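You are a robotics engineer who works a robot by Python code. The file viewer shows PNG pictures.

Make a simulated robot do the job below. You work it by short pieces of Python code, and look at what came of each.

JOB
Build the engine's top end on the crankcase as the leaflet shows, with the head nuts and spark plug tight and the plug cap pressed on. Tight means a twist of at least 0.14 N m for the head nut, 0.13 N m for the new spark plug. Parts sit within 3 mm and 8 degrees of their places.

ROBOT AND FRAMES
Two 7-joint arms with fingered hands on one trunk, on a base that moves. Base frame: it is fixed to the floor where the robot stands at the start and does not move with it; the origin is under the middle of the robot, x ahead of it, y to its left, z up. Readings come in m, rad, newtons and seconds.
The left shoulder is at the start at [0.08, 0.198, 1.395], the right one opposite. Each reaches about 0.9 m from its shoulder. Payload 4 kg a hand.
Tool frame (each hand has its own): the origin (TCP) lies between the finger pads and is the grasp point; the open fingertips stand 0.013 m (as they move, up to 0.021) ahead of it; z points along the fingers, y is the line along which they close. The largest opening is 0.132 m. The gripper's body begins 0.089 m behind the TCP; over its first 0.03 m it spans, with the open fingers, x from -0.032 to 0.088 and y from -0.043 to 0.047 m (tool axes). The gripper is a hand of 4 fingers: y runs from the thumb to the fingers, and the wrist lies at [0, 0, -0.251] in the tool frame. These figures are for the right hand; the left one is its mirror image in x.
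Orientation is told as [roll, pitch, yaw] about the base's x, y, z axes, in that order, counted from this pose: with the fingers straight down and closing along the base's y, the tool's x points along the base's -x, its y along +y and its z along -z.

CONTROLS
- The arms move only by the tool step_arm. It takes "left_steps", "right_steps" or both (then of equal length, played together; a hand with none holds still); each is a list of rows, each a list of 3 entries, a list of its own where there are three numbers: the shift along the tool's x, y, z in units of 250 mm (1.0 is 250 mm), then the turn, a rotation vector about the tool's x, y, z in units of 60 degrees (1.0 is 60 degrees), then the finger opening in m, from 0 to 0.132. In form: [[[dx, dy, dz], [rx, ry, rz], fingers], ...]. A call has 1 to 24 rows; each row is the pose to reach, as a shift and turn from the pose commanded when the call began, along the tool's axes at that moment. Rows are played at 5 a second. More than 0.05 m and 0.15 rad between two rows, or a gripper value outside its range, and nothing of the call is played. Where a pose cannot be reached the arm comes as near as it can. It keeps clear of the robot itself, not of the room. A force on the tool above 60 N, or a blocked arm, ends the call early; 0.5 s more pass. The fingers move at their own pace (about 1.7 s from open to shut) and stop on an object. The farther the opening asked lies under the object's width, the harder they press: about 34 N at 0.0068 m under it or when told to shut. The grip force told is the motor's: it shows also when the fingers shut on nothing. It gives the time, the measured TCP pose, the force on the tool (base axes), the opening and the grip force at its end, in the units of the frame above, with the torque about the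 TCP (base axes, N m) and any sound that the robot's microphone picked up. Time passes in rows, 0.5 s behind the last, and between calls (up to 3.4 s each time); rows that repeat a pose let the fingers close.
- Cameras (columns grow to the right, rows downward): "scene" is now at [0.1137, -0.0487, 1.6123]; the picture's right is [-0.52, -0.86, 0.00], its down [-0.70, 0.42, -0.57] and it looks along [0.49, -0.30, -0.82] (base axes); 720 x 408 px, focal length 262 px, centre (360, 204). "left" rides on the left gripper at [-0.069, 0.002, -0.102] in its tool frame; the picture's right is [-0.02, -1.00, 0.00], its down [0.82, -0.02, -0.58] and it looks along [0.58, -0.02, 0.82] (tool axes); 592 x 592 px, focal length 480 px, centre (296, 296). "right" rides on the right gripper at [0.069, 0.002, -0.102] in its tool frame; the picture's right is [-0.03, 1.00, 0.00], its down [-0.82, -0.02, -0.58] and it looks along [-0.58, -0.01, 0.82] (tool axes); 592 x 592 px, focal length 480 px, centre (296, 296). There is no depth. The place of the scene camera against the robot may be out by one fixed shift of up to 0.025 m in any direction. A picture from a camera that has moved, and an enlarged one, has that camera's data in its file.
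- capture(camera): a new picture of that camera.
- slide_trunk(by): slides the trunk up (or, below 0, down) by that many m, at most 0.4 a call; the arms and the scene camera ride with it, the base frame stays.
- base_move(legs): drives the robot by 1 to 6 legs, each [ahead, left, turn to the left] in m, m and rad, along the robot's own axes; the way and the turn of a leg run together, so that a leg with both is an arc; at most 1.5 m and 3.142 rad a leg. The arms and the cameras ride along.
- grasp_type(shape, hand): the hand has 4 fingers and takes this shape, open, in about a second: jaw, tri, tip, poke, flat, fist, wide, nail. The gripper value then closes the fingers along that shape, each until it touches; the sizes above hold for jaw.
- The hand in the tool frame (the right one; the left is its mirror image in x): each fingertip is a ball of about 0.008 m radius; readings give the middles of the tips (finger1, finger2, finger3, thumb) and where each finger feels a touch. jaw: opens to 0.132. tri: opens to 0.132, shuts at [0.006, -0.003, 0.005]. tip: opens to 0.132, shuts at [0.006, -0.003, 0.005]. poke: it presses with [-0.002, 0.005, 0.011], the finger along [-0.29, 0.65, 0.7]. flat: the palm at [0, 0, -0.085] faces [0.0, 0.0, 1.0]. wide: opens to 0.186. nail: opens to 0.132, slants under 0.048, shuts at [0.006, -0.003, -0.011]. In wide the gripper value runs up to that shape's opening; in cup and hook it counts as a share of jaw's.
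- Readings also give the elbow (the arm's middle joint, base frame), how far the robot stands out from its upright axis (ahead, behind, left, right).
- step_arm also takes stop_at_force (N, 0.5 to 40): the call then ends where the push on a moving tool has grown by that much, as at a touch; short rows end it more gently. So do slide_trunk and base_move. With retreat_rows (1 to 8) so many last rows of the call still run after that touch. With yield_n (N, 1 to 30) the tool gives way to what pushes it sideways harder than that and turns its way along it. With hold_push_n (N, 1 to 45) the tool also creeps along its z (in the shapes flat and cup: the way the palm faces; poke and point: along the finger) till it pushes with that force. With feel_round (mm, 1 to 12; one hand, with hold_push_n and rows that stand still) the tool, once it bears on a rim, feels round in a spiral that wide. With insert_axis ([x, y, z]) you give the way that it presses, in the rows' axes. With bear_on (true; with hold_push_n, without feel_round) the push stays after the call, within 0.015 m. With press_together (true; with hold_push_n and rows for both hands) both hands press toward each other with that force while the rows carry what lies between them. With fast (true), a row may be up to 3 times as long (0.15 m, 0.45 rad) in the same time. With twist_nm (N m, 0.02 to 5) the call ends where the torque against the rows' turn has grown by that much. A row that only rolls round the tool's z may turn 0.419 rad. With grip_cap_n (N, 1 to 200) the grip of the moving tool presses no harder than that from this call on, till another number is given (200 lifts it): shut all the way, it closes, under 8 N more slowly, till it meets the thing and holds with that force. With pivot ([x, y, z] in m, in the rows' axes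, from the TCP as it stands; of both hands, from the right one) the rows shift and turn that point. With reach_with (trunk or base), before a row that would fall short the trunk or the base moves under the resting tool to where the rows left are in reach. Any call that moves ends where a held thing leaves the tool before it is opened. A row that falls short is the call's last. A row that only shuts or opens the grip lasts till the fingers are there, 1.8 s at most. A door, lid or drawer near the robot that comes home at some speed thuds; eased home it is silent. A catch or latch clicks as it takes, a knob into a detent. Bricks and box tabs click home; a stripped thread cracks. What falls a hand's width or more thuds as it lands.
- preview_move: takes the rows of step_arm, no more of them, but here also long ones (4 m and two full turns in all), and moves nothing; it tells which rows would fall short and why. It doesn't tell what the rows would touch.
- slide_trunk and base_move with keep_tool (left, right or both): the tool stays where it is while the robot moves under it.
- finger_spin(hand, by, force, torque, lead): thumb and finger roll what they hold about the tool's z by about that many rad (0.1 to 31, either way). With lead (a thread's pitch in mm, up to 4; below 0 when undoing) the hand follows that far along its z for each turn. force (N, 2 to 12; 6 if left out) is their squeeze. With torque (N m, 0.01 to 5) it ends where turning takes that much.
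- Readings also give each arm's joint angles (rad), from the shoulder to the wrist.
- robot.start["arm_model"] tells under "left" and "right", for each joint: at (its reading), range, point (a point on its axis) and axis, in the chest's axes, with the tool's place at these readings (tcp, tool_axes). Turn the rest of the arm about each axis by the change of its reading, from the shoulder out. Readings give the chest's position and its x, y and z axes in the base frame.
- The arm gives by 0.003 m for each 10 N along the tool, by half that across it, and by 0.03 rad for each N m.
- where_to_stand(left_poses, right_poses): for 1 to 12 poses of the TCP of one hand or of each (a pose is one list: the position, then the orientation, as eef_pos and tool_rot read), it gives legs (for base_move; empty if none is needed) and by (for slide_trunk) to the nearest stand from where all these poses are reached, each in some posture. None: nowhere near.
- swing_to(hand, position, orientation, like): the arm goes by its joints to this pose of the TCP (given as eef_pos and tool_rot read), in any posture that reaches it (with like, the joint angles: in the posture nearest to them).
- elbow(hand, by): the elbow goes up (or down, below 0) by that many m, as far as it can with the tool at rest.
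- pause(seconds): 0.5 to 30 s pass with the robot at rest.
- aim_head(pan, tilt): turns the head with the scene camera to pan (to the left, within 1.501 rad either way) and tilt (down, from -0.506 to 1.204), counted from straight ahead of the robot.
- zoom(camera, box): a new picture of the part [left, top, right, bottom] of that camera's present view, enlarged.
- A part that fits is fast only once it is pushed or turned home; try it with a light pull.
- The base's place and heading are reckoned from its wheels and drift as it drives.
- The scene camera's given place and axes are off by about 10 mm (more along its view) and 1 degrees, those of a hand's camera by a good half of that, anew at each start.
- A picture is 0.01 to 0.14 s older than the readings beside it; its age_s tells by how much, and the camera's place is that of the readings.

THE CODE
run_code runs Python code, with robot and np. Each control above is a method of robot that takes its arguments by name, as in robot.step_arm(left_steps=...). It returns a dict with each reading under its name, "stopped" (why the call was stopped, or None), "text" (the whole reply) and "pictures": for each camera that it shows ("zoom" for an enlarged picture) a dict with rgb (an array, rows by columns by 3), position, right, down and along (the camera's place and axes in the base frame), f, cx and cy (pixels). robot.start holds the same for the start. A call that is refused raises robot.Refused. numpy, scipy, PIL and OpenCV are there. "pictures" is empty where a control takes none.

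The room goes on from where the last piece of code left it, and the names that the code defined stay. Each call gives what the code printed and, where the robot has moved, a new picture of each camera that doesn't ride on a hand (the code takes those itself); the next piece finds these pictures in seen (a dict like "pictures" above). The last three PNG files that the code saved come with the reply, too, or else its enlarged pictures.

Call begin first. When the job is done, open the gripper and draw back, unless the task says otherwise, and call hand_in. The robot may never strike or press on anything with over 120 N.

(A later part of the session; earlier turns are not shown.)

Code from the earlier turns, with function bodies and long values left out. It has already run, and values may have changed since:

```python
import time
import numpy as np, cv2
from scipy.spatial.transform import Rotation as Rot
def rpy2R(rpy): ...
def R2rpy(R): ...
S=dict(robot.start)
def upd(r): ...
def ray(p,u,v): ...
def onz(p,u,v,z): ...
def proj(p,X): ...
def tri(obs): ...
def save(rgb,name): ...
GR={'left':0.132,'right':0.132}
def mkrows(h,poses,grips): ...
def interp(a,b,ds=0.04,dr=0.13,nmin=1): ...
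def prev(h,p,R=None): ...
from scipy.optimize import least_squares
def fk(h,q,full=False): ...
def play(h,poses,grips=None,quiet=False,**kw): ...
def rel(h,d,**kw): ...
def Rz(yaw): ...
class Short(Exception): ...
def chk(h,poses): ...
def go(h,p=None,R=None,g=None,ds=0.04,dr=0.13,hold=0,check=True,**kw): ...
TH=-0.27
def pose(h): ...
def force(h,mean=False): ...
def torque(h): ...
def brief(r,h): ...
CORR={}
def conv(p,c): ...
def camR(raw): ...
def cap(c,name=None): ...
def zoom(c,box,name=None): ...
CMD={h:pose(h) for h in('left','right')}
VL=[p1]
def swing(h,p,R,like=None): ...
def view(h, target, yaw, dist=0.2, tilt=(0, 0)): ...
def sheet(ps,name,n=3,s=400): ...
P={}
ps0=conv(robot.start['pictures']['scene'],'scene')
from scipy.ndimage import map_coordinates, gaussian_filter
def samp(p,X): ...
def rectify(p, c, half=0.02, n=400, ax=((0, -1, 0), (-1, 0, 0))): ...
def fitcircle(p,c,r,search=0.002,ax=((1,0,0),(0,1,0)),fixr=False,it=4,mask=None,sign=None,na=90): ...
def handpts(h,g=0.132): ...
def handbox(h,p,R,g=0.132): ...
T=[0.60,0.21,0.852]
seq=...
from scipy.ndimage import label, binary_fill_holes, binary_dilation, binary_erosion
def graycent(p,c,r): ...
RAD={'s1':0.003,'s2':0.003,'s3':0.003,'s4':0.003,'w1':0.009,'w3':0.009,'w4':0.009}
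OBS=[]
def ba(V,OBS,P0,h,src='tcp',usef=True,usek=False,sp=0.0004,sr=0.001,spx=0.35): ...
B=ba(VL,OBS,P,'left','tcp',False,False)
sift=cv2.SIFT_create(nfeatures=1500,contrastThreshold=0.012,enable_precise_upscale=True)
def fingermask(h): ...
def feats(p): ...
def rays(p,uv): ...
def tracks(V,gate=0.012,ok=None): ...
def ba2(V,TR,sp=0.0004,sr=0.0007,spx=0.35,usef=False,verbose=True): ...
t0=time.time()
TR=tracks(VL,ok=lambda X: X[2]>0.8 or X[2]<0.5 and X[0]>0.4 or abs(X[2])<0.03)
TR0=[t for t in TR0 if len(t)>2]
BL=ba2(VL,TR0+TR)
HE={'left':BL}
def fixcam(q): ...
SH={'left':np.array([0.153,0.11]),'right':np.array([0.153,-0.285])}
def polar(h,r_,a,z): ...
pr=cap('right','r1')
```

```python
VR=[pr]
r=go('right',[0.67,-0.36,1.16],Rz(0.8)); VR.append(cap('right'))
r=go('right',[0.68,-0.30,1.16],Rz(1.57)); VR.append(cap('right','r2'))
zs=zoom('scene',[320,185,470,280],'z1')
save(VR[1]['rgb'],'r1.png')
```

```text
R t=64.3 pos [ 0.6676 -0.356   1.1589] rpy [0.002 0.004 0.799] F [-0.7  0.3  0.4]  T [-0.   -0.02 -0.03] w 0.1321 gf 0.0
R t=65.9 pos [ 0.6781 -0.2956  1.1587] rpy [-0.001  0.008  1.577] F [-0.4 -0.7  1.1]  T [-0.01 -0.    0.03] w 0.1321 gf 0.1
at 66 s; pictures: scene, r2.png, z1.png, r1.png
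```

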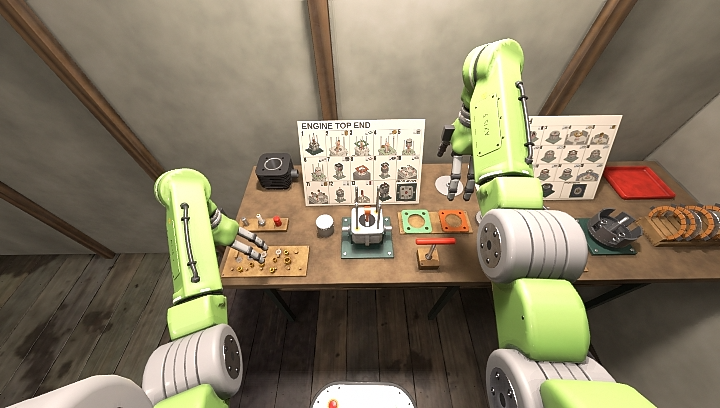

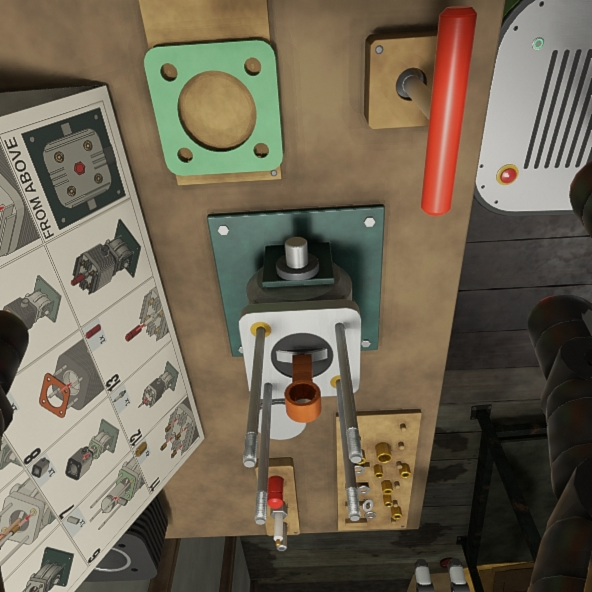

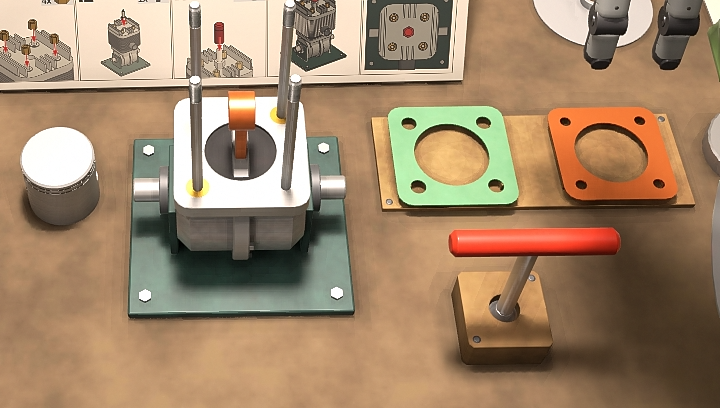

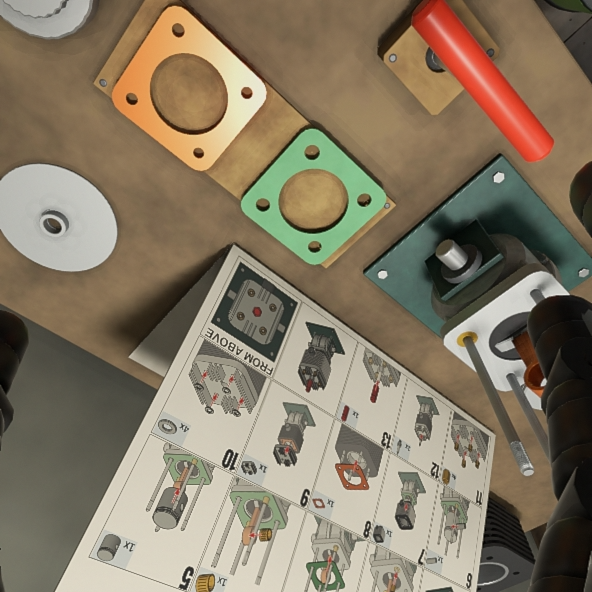

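```python
a,b=VR[1],VR[2]
for nm,ob in {'stud far-right':[(a,527,471),(b,249,464),(zs,290,3)],'stud near-right':[(b,356,459),(zs,296,79)],'stud near-left':[(b,354,517),(zs,195,79)],'deck FR':[(a,466,340),(b,260,330),(zs,282,114)],
 'eye':[(b,303,405),(zs,250,108)],'wrench end':[(a,540,150),(b,436,207),(zs,451,243)],'leaf corner':[(a,232,243),(b,106,85),(zs,463,80)],'bolt':[(a,499,177),(b,370,222),(zs,337,293)]}.items():
    print(nm,*tri(ob))
sc=conv(seen['scene'],'scene'); 
print(tri([(sc,426,119),(ps0,375,72)]),tri([(sc,298,121),(ps0,249,93)]))
```

```text
stud far-right [ 0.7036 -0.1354  1.0933] [0.005164244341935201, 0.004433558691577354, 0.001043608116334411]
stud near-right [ 0.6456 -0.1361  1.0919] [0.0029514062810230162, 0.0029514062810226745]
stud near-left [ 0.6446 -0.0739  1.0906] [0.001416016987463635, 0.0014160169874635595]
deck FR [ 0.7039 -0.1353  0.9739] [0.004244973777903115, 0.0057109168004776945, 0.0018456136001788045]
eye [ 0.6737 -0.1091  1.026 ] [0.004326164701438502, 0.0043261647014383176]
wrench end [ 0.5882 -0.2407  0.9887] [0.0032379096128704425, 0.00624685554855362, 0.004128529877439061]
leaf corner [ 0.8095 -0.2967  0.8848] [0.004404697544414084, 0.008823425727719166, 0.004775305491838941]
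bolt [ 0.6097 -0.1768  0.8765] [0.003662656785349919, 0.006920840541993049, 0.003995616651146801]
(array([ 0.9293, -0.2916,  1.1572]), [0.0017196985737412131, 0.0017196985737413498]) (array([0.9215, 0.1123, 1.154 ]), [0.0010635513523957016, 0.001063551352395961])
at 66 s; pictures: none, as the robot has not moved
```

```python
def boxpts(lo,hi,s=0.015):
    ax=[np.linspace(l,h,max(2,int(np.ceil((h-l)/s))+1)) for l,h in zip(lo,hi)]
    return np.stack(np.meshgrid(*ax,indexing='ij'),-1).reshape(-1,3)
def handpts(h,g=0.132):
    s=-1 if h=='left' else 1; y=g/2
    A=[boxpts([-0.03,y,-0.04],[0.03,y+0.02,0.013]),boxpts([-0.03,-y-0.02,-0.04],[0.03,-y,0.013]),
       boxpts([-0.035,0.02,-0.09],[0.035,max(0.06,y+0.02),-0.04]),boxpts([-0.035,-max(0.06,y+0.02),-0.09],[0.035,-0.02,-0.04]),
       boxpts([-0.035,-0.05,-0.14],[0.10,0.05,-0.085],0.025),boxpts([-0.05,-0.05,-0.30],[0.05,0.05,-0.14],0.03)]
    return np.vstack(A)*[s,1,1]
OB={'table':([0.5,-1.5,0.7],[1.05,0.37,0.853]),'board':([0.52,0.10,0.8],[0.635,0.36,0.875]),'rack':([0.68,0.19,0.8],[0.74,0.36,0.925]),
 'case':([0.595,-0.19,0.8],[0.755,-0.02,0.97]),'studs':([0.635,-0.145,0.8],[0.712,-0.065,1.092]),'wrench':([0.55,-0.38,0.8],[0.61,-0.23,0.997]),
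 'piston':([0.665,0.02,0.8],[0.73,0.09,0.915]),'cyl':([0.87,0.14,0.8],[1.0,0.32,0.96]),'right parts':([0.52,-1.5,0.8],[0.95,-0.21,0.895])}
def clear(h,p,R,g=0.132,skip=()):
    X=handpts(h,g)@R.T+p; best=(9,None)
    for k,(lo,hi) in OB.items():
        if k in skip: continue
        d=np.linalg.norm(np.maximum(np.maximum(np.array(lo)-X,X-np.array(hi)),0),axis=1).min(); best=min(best,(d,k))
    for v0,v1 in((-0.30,0.125),(-1.05,-0.50)):
        dn=np.maximum(((0.805+(X[:,2]-0.86)*0.40)-X[:,0])*0.93,0); dy=np.maximum(np.maximum(v0-X[:,1],X[:,1]-v1),0); dz=np.maximum(X[:,2]-1.16,0)
        best=min(best,(np.sqrt(dn**2+dy**2+dz**2).min(),'leaflet'))
    return best
def pathclear(h,p,R,g=None,skip=()):
    return min(clear(h,*q,GR[h] if g is None else g,skip) for q in interp(CMD[h],(np.array(p,float),R),0.015,0.08))
def safego(h,p,R=None,margin=0.015,skip=(),**kw):
    if R is None: R=CMD[h][1]
    d,k=pathclear(h,p,R,skip=skip)
    if d<margin: raise Short('too near %s %.3f'%(k,d))
    return go(h,p,R,**kw)
T=[0.76,-0.27,0.89]
seq=[(1.57,0.30,(0,0)),(2.2,0.33,(0,-0.35)),(1.57,0.30,(-0.35,-0.3)),(1.0,0.28,(0,-0.3)),(0.5,0.28,(0.3,0)),(0,0.30,(0,0)),(0,0.28,(0,0.3)),(0,0.30,(0.45,0.1)),(0,0.33,(-0.4,0.1)),(0,0.33,(0,-0.3)),(-0.7,0.32,(0,0)),(-0.7,0.32,(0.3,-0.2)),(-1.4,0.32,(0.5,-0.2)),(-1.4,0.36,(0.4,-0.5))]
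for yaw,d,t in seq:
    for dd in (0,0.03,0.06,0.09):
        p,R=view('right',T,yaw,d+dd,t)
        try:
            safego('right',p,R,0.025,quiet=True,hold=1); VR.append(cap('right')); print(yaw,t,p,force('right').round(1)); break
        except Short as e: msg=str(e)[:90]
    else: print('skip',yaw,t,msg)
sheet(VR[3:],'sh',4,300)
```

```text
1.57 (0, 0) [ 0.7574 -0.375   1.0325] [0.9 0.1 0.2]
2.2 (0, -0.35) [ 0.7682 -0.3707  1.0707] [0.5 0.5 0.9]
1.57 (-0.35, -0.3) [ 0.7109 -0.3207  1.0523] [-0.3 -0.2  0.5]
skip 1.0 (0, -0.3) too near wrench 0.013
skip 0.5 (0.3, 0) too near wrench 0.022
skip 0 (0, 0) too near wrench 0.023
0 (0, 0.3) [ 0.7081 -0.2678  1.0382] [-0.6 -0.3  0.1]
0 (0.45, 0.1) [ 0.6693 -0.3319  1.0288] [0.1 0.1 0.5]
skip 0 (-0.4, 0.1) too near studs 0.000
skip 0 (0, -0.3) too near wrench 0.005
skip -0.7 (0, 0) too near studs 0.000
skip -0.7 (0.3, -0.2) too near wrench 0.004
skip -1.4 (0.5, -0.2) too near wrench 0.015
skip -1.4 (0.4, -0.5) too near wrench 0.006
at 77 s; pictures: scene, sh.png
```

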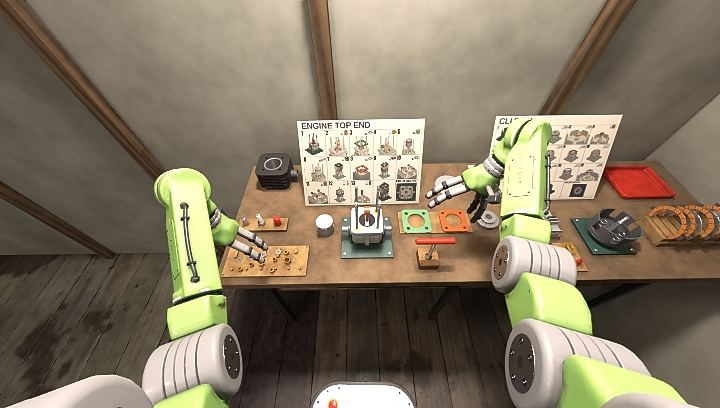

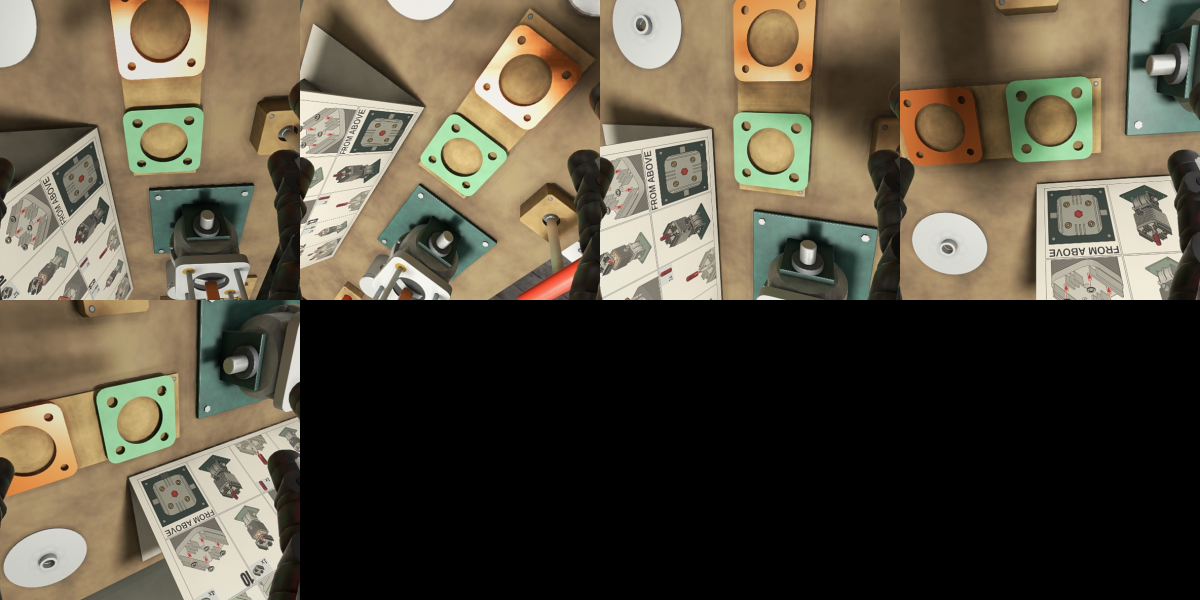

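```python
rng=np.random.default_rng(1)
r=safego('right',[0.68,-0.33,1.14],Rz(0),quiet=True)
def lin_ok(h,p,R):
    try: chk(h,interp(CMD[h],(p,R),0.08,0.25)); return True
    except Short: return False
n=0;t0=time.time()
for tr in range(600):
    zt=rng.uniform(0.9,1.05); T=[0.805+(zt-0.86)*0.4,rng.uniform(-0.27,-0.1),zt]
    yaw=rng.uniform(-0.9,1.7); t=(rng.uniform(-0.5,0.5),rng.uniform(-0.9,0.1))
    p,R=view('right',T,yaw,rng.uniform(0.2,0.34),t)
    ca=R@np.array([-0.58,0,0.815])
    if ca@np.array([0.93,0,-0.37])<0.55: continue
    if clear('right',p,R)[0]<0.03 or np.linalg.norm(Rot.from_matrix(R.T@CMD['right'][1]).as_rotvec())<0.45: continue
    if pathclear('right',p,R)[0]<0.025 or not lin_ok('right',p,R): continue
    go('right',p,R,quiet=True,hold=1,check=False); VR.append(cap('right')); n+=1
    if n>=18 or time.time()-t0>150: break
print(n,tr,time.time()-t0)
sheet(VR[8:],'sh',5,240)
```

```text
18 184 76.00008392333984
at 124 s; pictures: scene, sh.png
```

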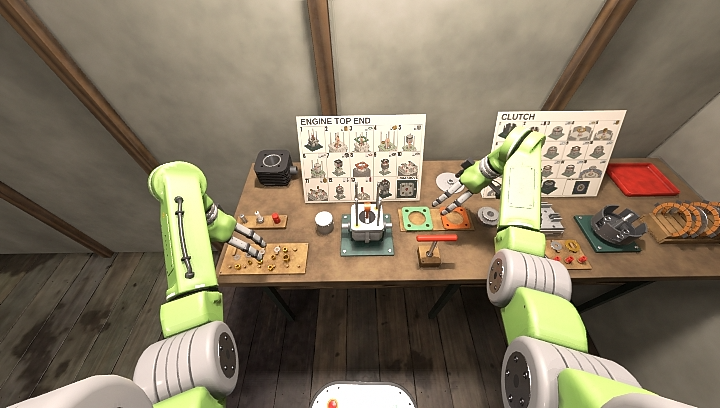

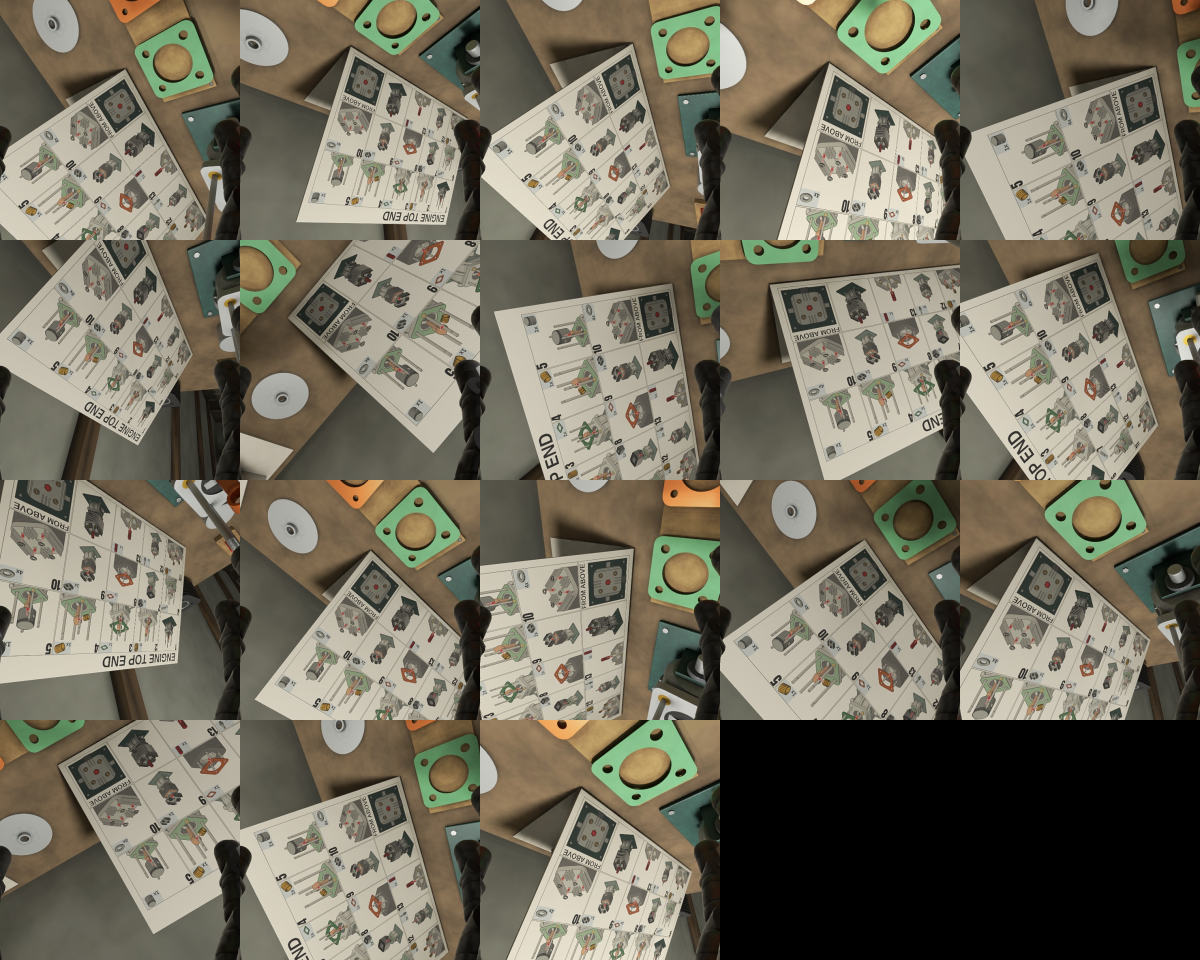

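```python
t0=time.time()
TRr=tracks(VR,gate=0.025,ok=lambda X:X[2]>0.8); print(len(TRr),time.time()-t0)
TRr=sorted(TRr,key=len,reverse=True)[:600]
BR=ba2(VR,TRr,sp=0.0005,sr=0.0009); print(time.time()-t0)
HE['right']=BR
for p in VR: fixcam(p)
X=BR['X']; m=(X[:,0]>0.81)&(X[:,2]>0.88)&(X[:,1]>-0.3)
for _ in range(4):
    c=X[m].mean(0); nrm=np.linalg.svd(X[m]-c)[2][2]; d=(X-c)@nrm; m&=np.abs(d)<max(0.001,2.5*d[m].std())
print(c,nrm,m.sum(),d[m].std())
LC,LN=c,nrm*np.sign(-nrm[0])
```

```text
868 15.084226846694946
tracks 493 obs 2869 med px 0.22 
dt [-5.8294  4.5539  9.8229] +- [0.2405 0.1987 0.3722] 
dw [-6.7288  5.1348  3.9421] +- [0.3854 0.4556 0.7478] sf -2.442882557356007e-09 9.999991870190022e-07 
dv [0.5206 0.5542 0.5498 0.7201 0.6685 0.918 ]
31.910672426223755
[ 0.8883 -0.0785  0.9947] [ 0.8646  0.0395 -0.5009] 348 0.00047169823423826447
at 124 s; pictures: none, as the robot has not moved
```

```python
for p,R in [([0.68,-0.30,1.16],rpy2R([0,-0.3,0])),([0.70,-0.12,1.17],rpy2R([0,-0.45,0]))]:
    r=safego('right',p,R,0.025,quiet=True)
e1=np.cross([0,0,1],LN); e1/=np.linalg.norm(e1); e2=np.cross(e1,LN)
if e1[1]>0: e1=-e1
if e2[2]>0: e2=-e2
def zoomat(c,X,half,name=None,base=None):
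    p=base or cap(c); uv=proj(p,X); s=half/((np.array(X)-p['position'])@p['along'])*p['f']
    Wd,Hd=(720,408) if c=='scene' else (592,592); sx=s*Wd/Hd
    s=min(s,Hd/2); sx=min(sx,Wd/2)
    u=np.clip(uv[0],sx,Wd-sx); v=np.clip(uv[1],s,Hd-s)
    return zoom(c,[u-sx,v-s,u+sx,v+s],name)
pb=cap('right'); VR.append(pb)
save(rectify(pb,LC+0.03*-e2,0.22,1100,(e1,e2)),'leaf.png')
```

```text
at 128 s; pictures: scene, leaf.png
```

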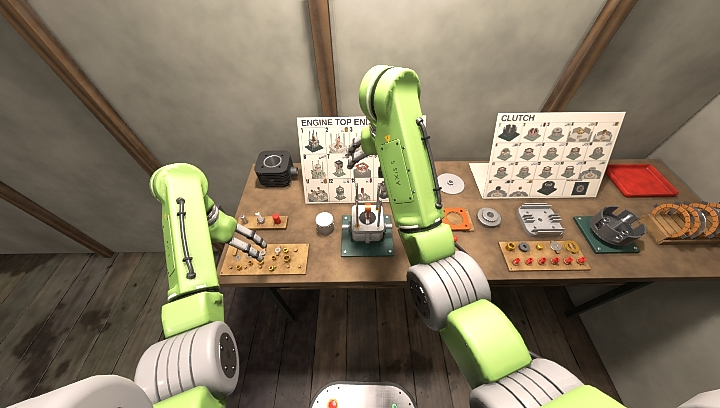

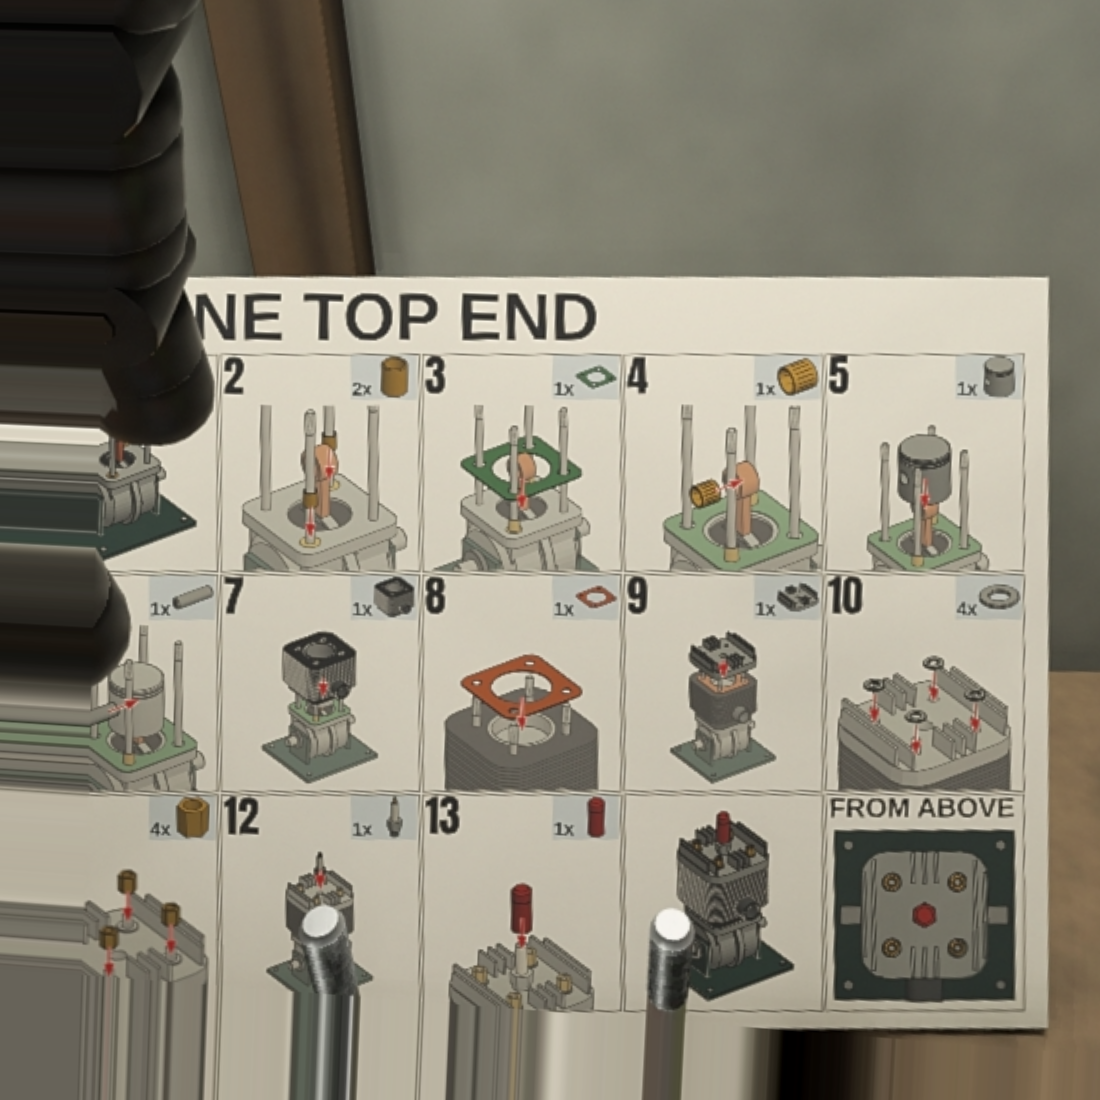

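```python
def L(u,v): return LC-0.03*e2+e1*(u/1100*2-1)*0.22+e2*(v/1100*2-1)*0.22
ims=[]
for uv in [(320,465),(520,465),(722,465),(925,465),(320,685),(520,685),(722,685),(925,685),(520,900),(722,900),(925,900),(140,685)]:
    z=zoomat('right',L(*uv),0.05,base=pb); ims.append(rectify(z,L(*uv),0.044,560,(e1,e2)))
for j in range(3): save(np.vstack([np.hstack(ims[4*j:4*j+2]),np.hstack(ims[4*j+2:4*j+4])]),'leaf%d.png'%j)
```

```text
at 128 s; pictures: leaf0.png, leaf1.png, leaf2.png
```

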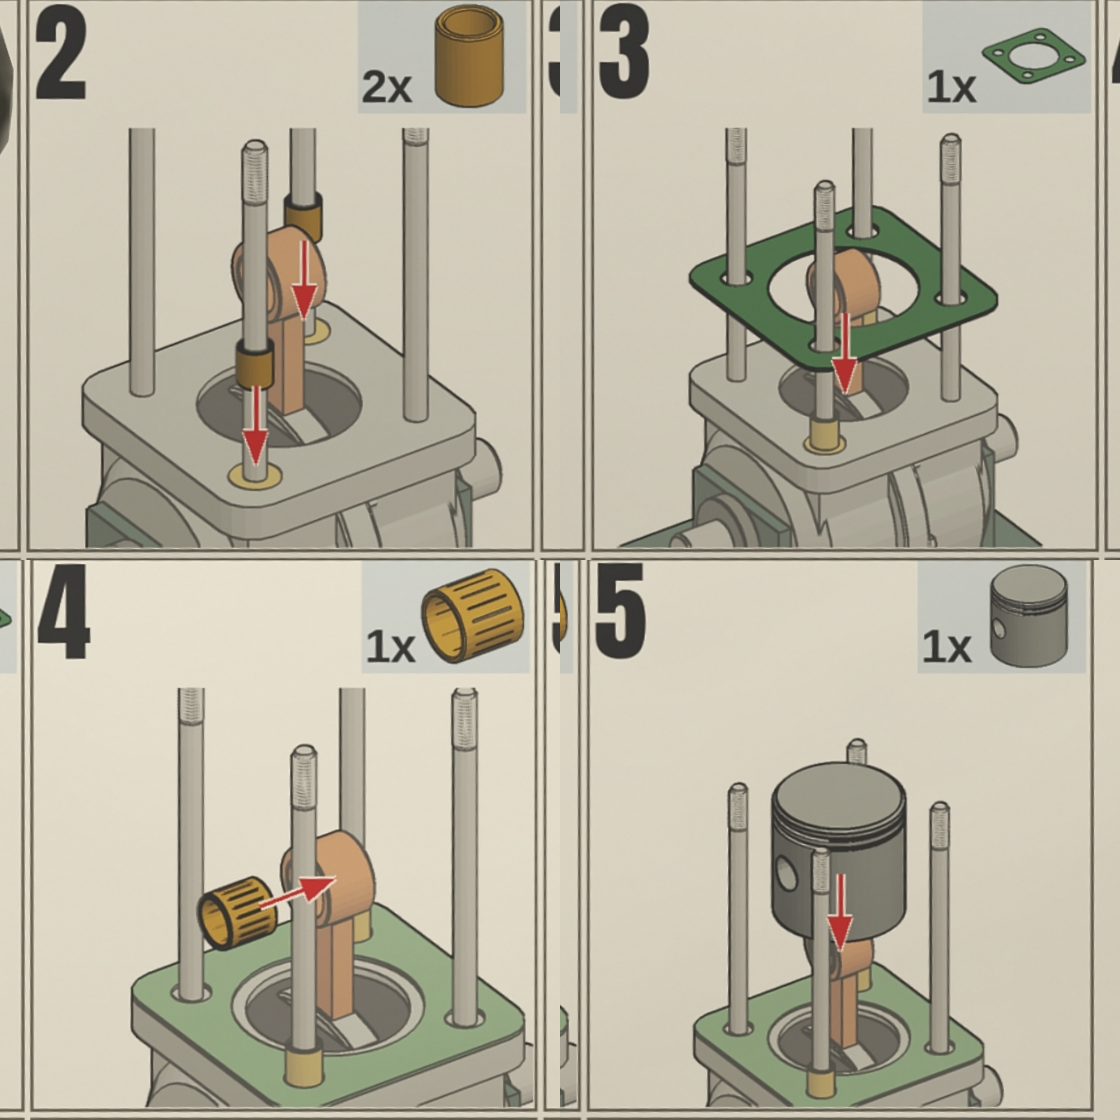

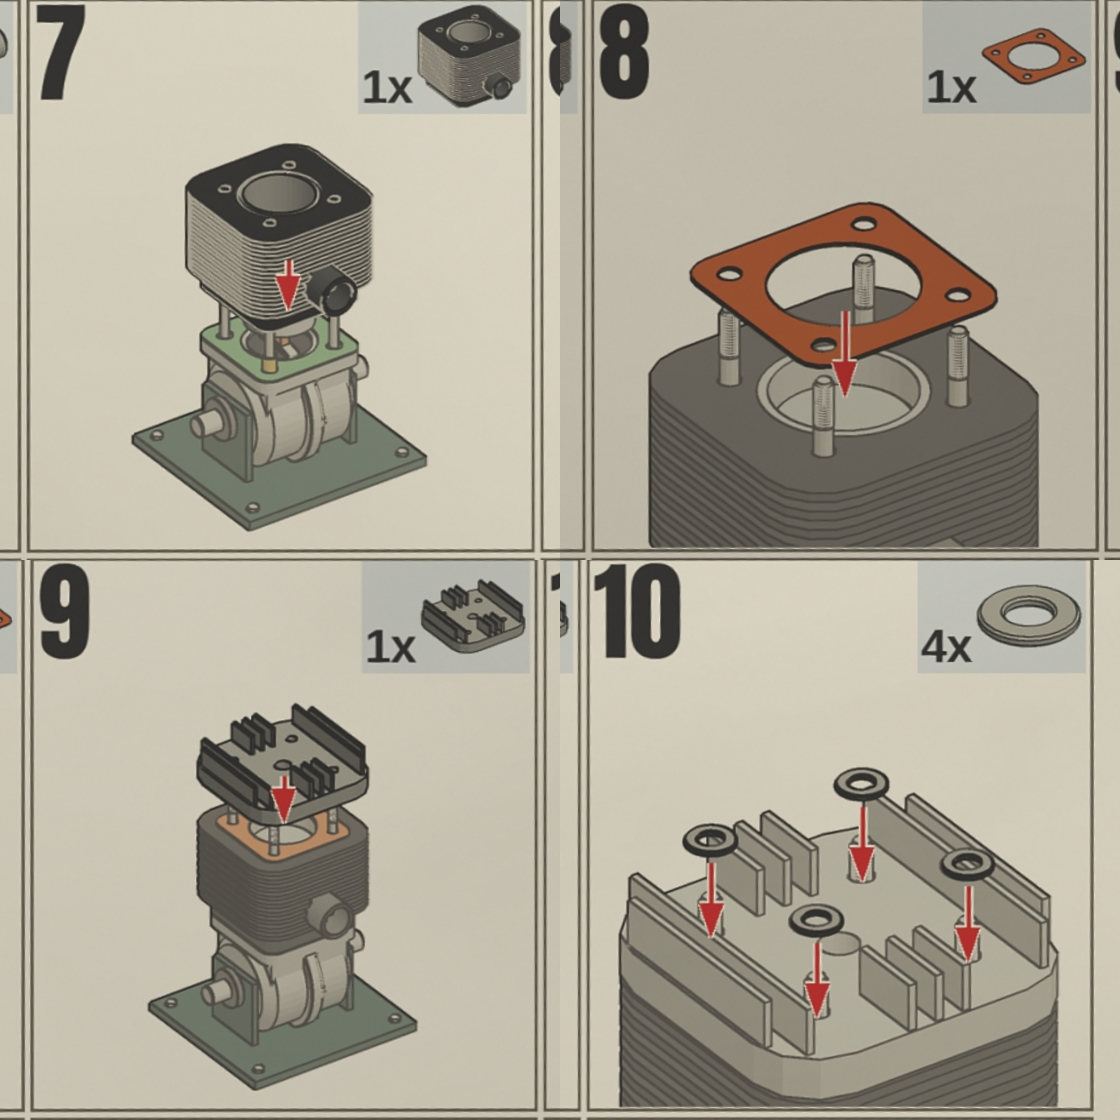

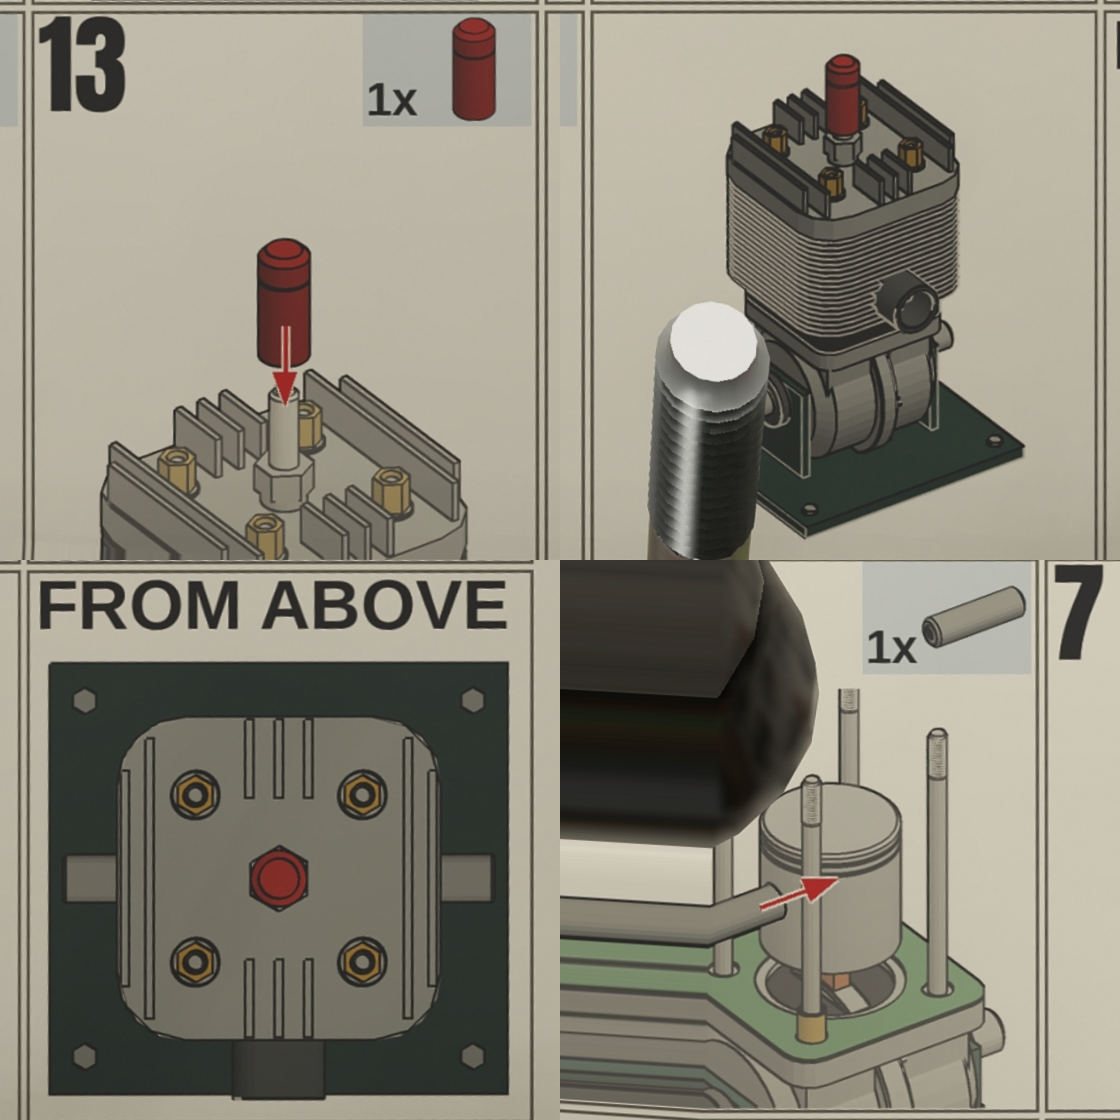

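```python
VC=[]
T=[0.672,-0.105,1.03]
for yaw,d,t in [(0,0.25,(0,0.15)),(0.8,0.25,(0,0.1)),(1.57,0.25,(0,0)),(2.3,0.26,(0,0)),(0.8,0.27,(-0.2,0.3)),(-0.8,0.27,(0,0.1)),(-1.57,0.27,(0.15,0))]:
    p,R=view('right',T,yaw,d,t)
    try:
        safego('right',p,R,0.015,quiet=True,hold=1); pb=cap('right'); z=zoomat('right',T,0.09,base=pb); VC.append(z); VR.append(pb); print(yaw,p)
    except Short as e: print(yaw,p,str(e)[:100])
sheet(VC,'sh',3,400)
```

```text
0 [ 0.6121 -0.1032  1.142 ]
0.8 [ 0.6282 -0.1583  1.1367]
1.57 [ 0.6702 -0.181   1.1318]
2.3 [ 0.7251 -0.1673  1.1399]
0.8 [ 0.6488 -0.1402  1.1708] right hand would fall short: row 9, 10, 11, 12 (row 9: joint 4, 6 at its end (1 is at the shoulder);
-0.8 [ 0.6245 -0.0407  1.1534]
-1.57 [ 0.674  -0.036   1.1598]
at 143 s; pictures: scene, sh.png
```

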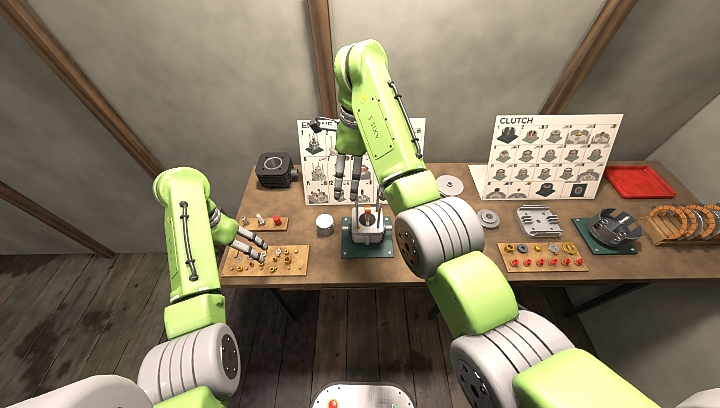

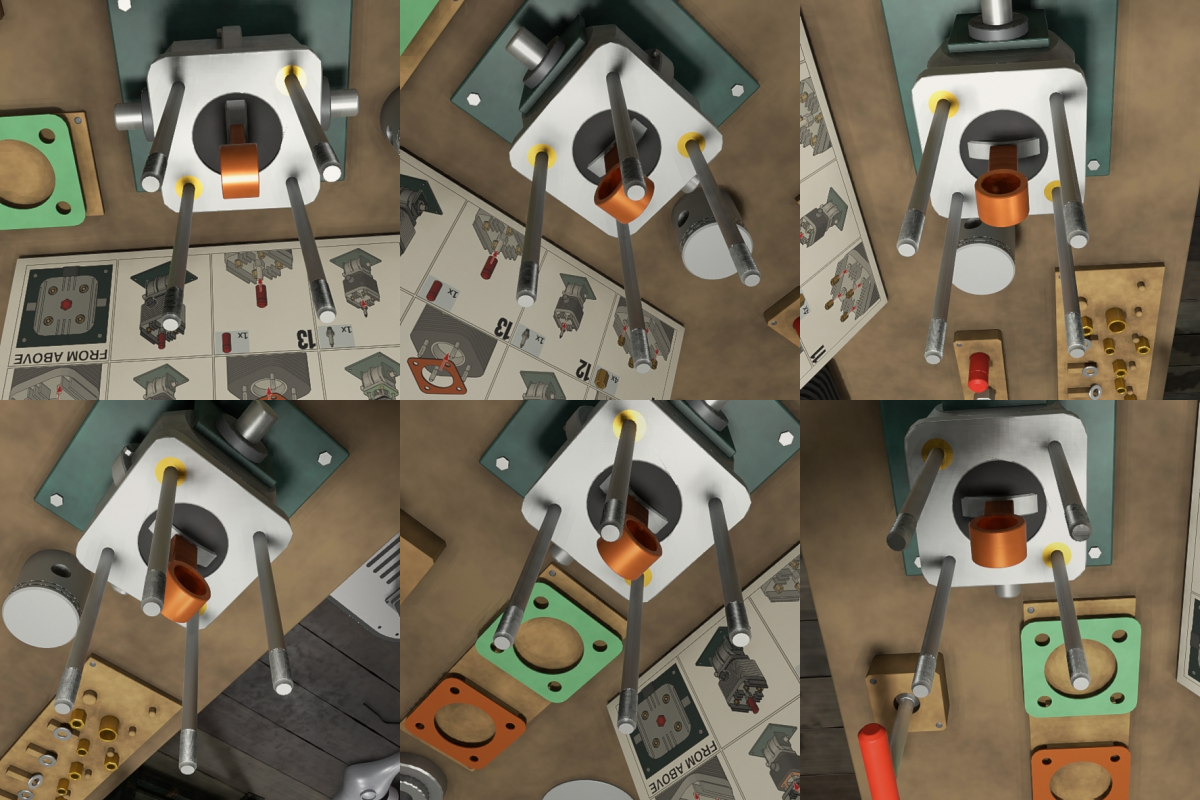

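```python
k=592/400
init={'NR':[(0,150,184),(2,278,241)],'NL':[(0,331,172),(2,276,353)],'FR':[(0,172,324),(2,106,248)],'FL':[(0,327,316),(2,133,358)]}
ST={}
def multicircle(V,X,r,search=0.001,verbose=True,**kw):
    X=np.array(X,float)
    for it in range(2):
        ob=[];rs=[]
        for p in V:
            uv=proj(p,X)
            if (uv<5).any() or uv[0]>p['rgb'].shape[1]-5 or uv[1]>p['rgb'].shape[0]-5: continue
            c,rr,e=fitcircle(p,X,r,search,**kw); ob.append((p,*proj(p,c))); rs.append((rr,e))
        X,res=tri(ob)
    if verbose: print(X,'res',np.round(np.array(res)*1e3,2),'r',np.round(np.array(rs)[:,0]*1e3,2),'e',np.round(np.array(rs)[:,1]*1e3,2))
    return X
for nm,ob in init.items():
    X,res=tri([(VC[i],u*k,v*k) for i,u,v in ob])
    print(nm,end=' '); ST[nm]=multicircle(VC[:5],X,0.0029,0.001,sign=(-1,-1,-1))
CC=np.mean(list(ST.values()),0); print(CC)
ex=(ST['FR']+ST['FL']-ST['NR']-ST['NL'])/2; ey=(ST['NL']+ST['FL']-ST['NR']-ST['FR'])/2; print(ex,ey,np.arctan2(ex[1],ex[0]),np.arctan2(-ey[0],ey[1]))
for nm,ob in {'NL':[(0,291,75),(1,291,145)],'FR':[(0,189,188),(2,143,103)]}.items():
    X,res=tri([(VC[i],u*k,v*k) for i,u,v in ob]); print(nm,end=' '); P['ring'+nm]=multicircle([VC[i] for i in ((0,1,3,4) if nm=='NL' else (0,1,2,5))],X,0.009,0.0015,sign=(-0.5,-0.5,1))
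```

```text
NR [ 0.642  -0.1191  1.0772] res [0.79 0.54 0.17 0.56 0.6 ] r [3.02 3.03 3.03 3.37 3.01] e [0.01 0.02 0.02 0.02 0.02]
NL [ 0.6393 -0.0571  1.078 ] res [0.68 0.51 0.5  0.6  0.11] r [3.05 3.02 3.   3.08 3.03] e [0.02 0.02 0.02 0.01 0.02]
FR [ 0.7041 -0.1166  1.0768] res [0.39 0.87 0.61 0.68 0.7 ] r [3.06 3.02 3.06 3.45 3.93] e [0.01 0.01 0.02 0.02 0.01]
FL [ 0.7019 -0.0546  1.0774] res [0.76 0.46 0.3  0.36 0.55] r [3.   3.   3.03 3.99 3.03] e [0.01 0.01 0.01 0.02 0.01]
[ 0.6718 -0.0869  1.0774]
[ 0.0624  0.0025 -0.0005] [-0.0024  0.062   0.0007] 0.039783384254604585 0.03924323181681849
NL [ 0.6393 -0.057   0.9552] res [0.75 0.57 0.29 0.24] r [8.65 8.41 8.61 8.57] e [0.02 0.01 0.02 0.01]
FR [ 0.704  -0.1167  0.954 ] res [0.95 0.58 0.59 0.64] r [8.4  8.45 8.44 8.44] e [0.01 0.01 0.01 0.01]
at 143 s; pictures: none, as the robot has not moved
```

```python
r=safego('right',[0.68,-0.20,1.16],Rz(0),quiet=True); r=safego('right',[0.66,-0.36,1.15],Rz(0),quiet=True)
DY=0.0395; Q=Rot.from_euler('z',-DY).as_matrix()
TH=TH+DY; W=Rot.from_euler('z',TH).as_matrix()
for h in CMD: CMD[h]=(Q@CMD[h][0],Q@CMD[h][1]); SH[h]=(Q@np.r_[SH[h],0])[:2]
for D in(P,ST):
    for k in D: D[k]=Q@D[k]
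CC=Q@CC; LC=Q@LC; LN=Q@LN; e1=Q@e1; e2=Q@e2
for p in VL+VR+VC:
    p['raw']={k:Q@v for k,v in p['raw'].items()}; p['tcp']=(Q@p['tcp'][0],Q@p['tcp'][1]); fixcam(p)
BL['X']=BL['X']@Q.T; BR['X']=BR['X']@Q.T
print(CC,ST,LC,LN)
ZT=1.0774; ZD=0.9546
for k,(a,b) in {'NR':(-1,-1),'NL':(-1,1),'FR':(1,-1),'FL':(1,1)}.items(): ST[k]=np.array([CC[0]+a*0.031,CC[1]+b*0.031,ZT])
r=upd(robot.grasp_type(shape='tip',hand='left')); print(r['left_fingertips'],r['left_gripper_width'])
r=go('left',g=0.03,hold=0); print(r['left_fingertips'])
pl=cap('left','l1')
zs=zoom('scene',[140,150,300,280],'z1')
sc=cap('scene'); zs2=zoom('scene',[310,180,460,275],'z2')
```

```text
[ 0.6679 -0.1133  1.0774] {'NR': array([ 0.6368, -0.1444,  1.0772]), 'NL': array([ 0.6366, -0.0823,  1.078 ]), 'FR': array([ 0.699 , -0.1444,  1.0768]), 'FL': array([ 0.6992, -0.0823,  1.0774])} [ 0.8845 -0.1135  0.9947] [-0.8655 -0.0054  0.5009]
[[-0.0176, 0.074, 0.0054], [0.0186, 0.0737, 0.0046], [0.0181, -0.0745, 0.005], [-0.0179, -0.0739, 0.0054]] 0.1318
L t=151.6 pos [0.5384 0.2408 1.0005] rpy [ 0.005 -0.003  3.1  ] F [-0.1  0.4  0.7] mF [ 0.11 -0.09 -0.05] T [-0.03 -0.01 -0.04] w 0.0303 gf 0.1
[[-0.0178, 0.023, 0.0053], [0.0176, 0.0236, 0.0048], [0.0178, -0.0227, 0.0053], [-0.018, -0.0228, 0.0052]]
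at 152 s; pictures: scene, l1.png, z1.png, z2.png
```

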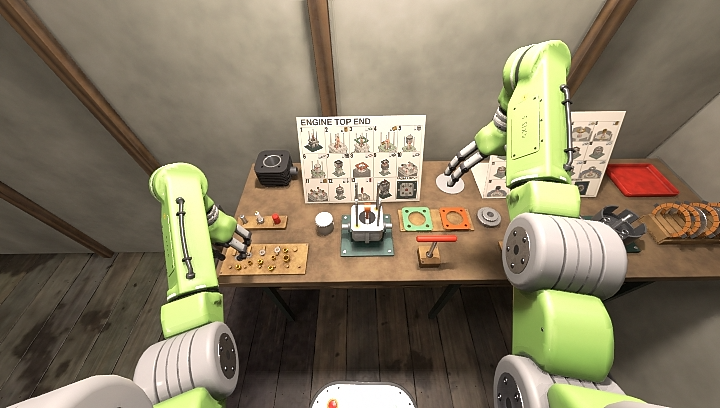

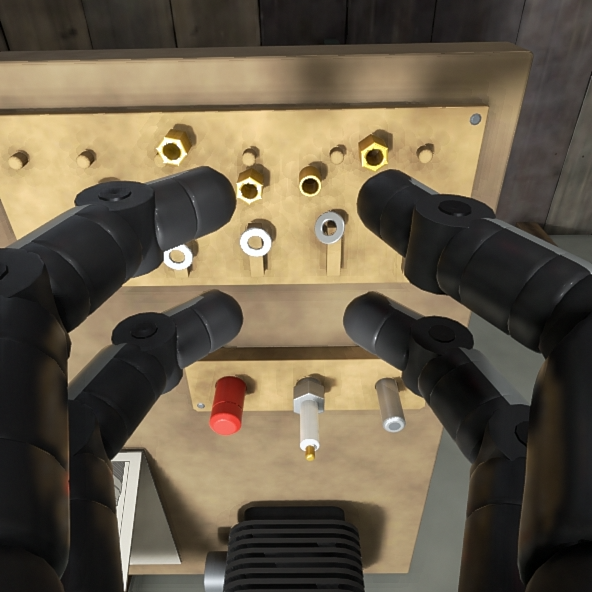

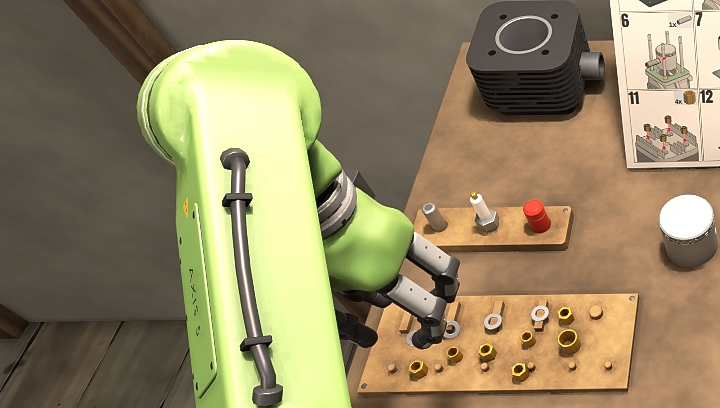

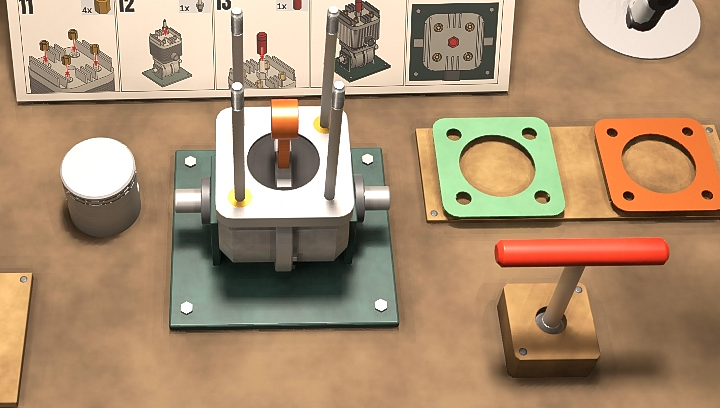

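```python
print(S['left_shape'])
def grip(h,g,n=1,**kw): return play(h,[CMD[h]]*n,g,**kw)
ims=[]
for g in (0.02,0.012,0.0):
    r=grip('left',g,quiet=True); print(g,r['left_gripper_width'],r['left_grip_force'],r['left_fingertips']); ims.append(cap('left'))
r=upd(robot.grasp_type(shape='nail',hand='left')); GR['left']=0.132; print(r['left_shape'],r['left_fingertips'])
for g in (0.04,0.02,0.0):
    r=grip('left',g,quiet=True); print(g,r['left_gripper_width'],r['left_grip_force'],r['left_fingertips']); ims.append(cap('left'))
sheet(ims,'sh',3,400)
```

```text
tip
0.02 0.0183 0.0 [[-0.0184, 0.0116, 0.0033], [0.0178, 0.0119, 0.0023], [0.018, -0.012, 0.0031], [-0.0179, -0.0141, 0.0039]]
0.012 0.0103 0.1 [[-0.0181, 0.0074, 0.0034], [0.018, 0.0091, 0.0032], [0.018, -0.0085, 0.003], [-0.0178, -0.0099, 0.0036]]
0.0 0.0 34.3 [[-0.0184, 0.0048, 0.0042], [0.018, 0.0053, 0.0038], [0.0178, -0.0051, 0.0044], [-0.0179, -0.0038, 0.004]]
nail [[-0.0182, 0.0726, 0.0059], [0.0179, 0.0704, 0.006], [0.0183, -0.0709, 0.0062], [-0.018, -0.0703, 0.0067]]
0.04 0.0382 0.1 [[-0.0174, 0.026, -0.0106], [0.0183, 0.0264, -0.0119], [0.0176, -0.0262, -0.0116], [-0.0185, -0.028, -0.0105]]
0.02 0.0185 0.0 [[-0.0176, 0.0185, -0.0116], [0.0178, 0.0169, -0.0111], [0.0172, -0.0175, -0.0115], [-0.0181, -0.018, -0.0112]]
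0.0 0.0002 30.8 [[-0.0184, 0.006, -0.012], [0.0184, 0.0056, -0.0102], [0.0175, -0.0062, -0.0109], [-0.0177, -0.0066, -0.0114]]
at 161 s; pictures: scene, sh.png
```

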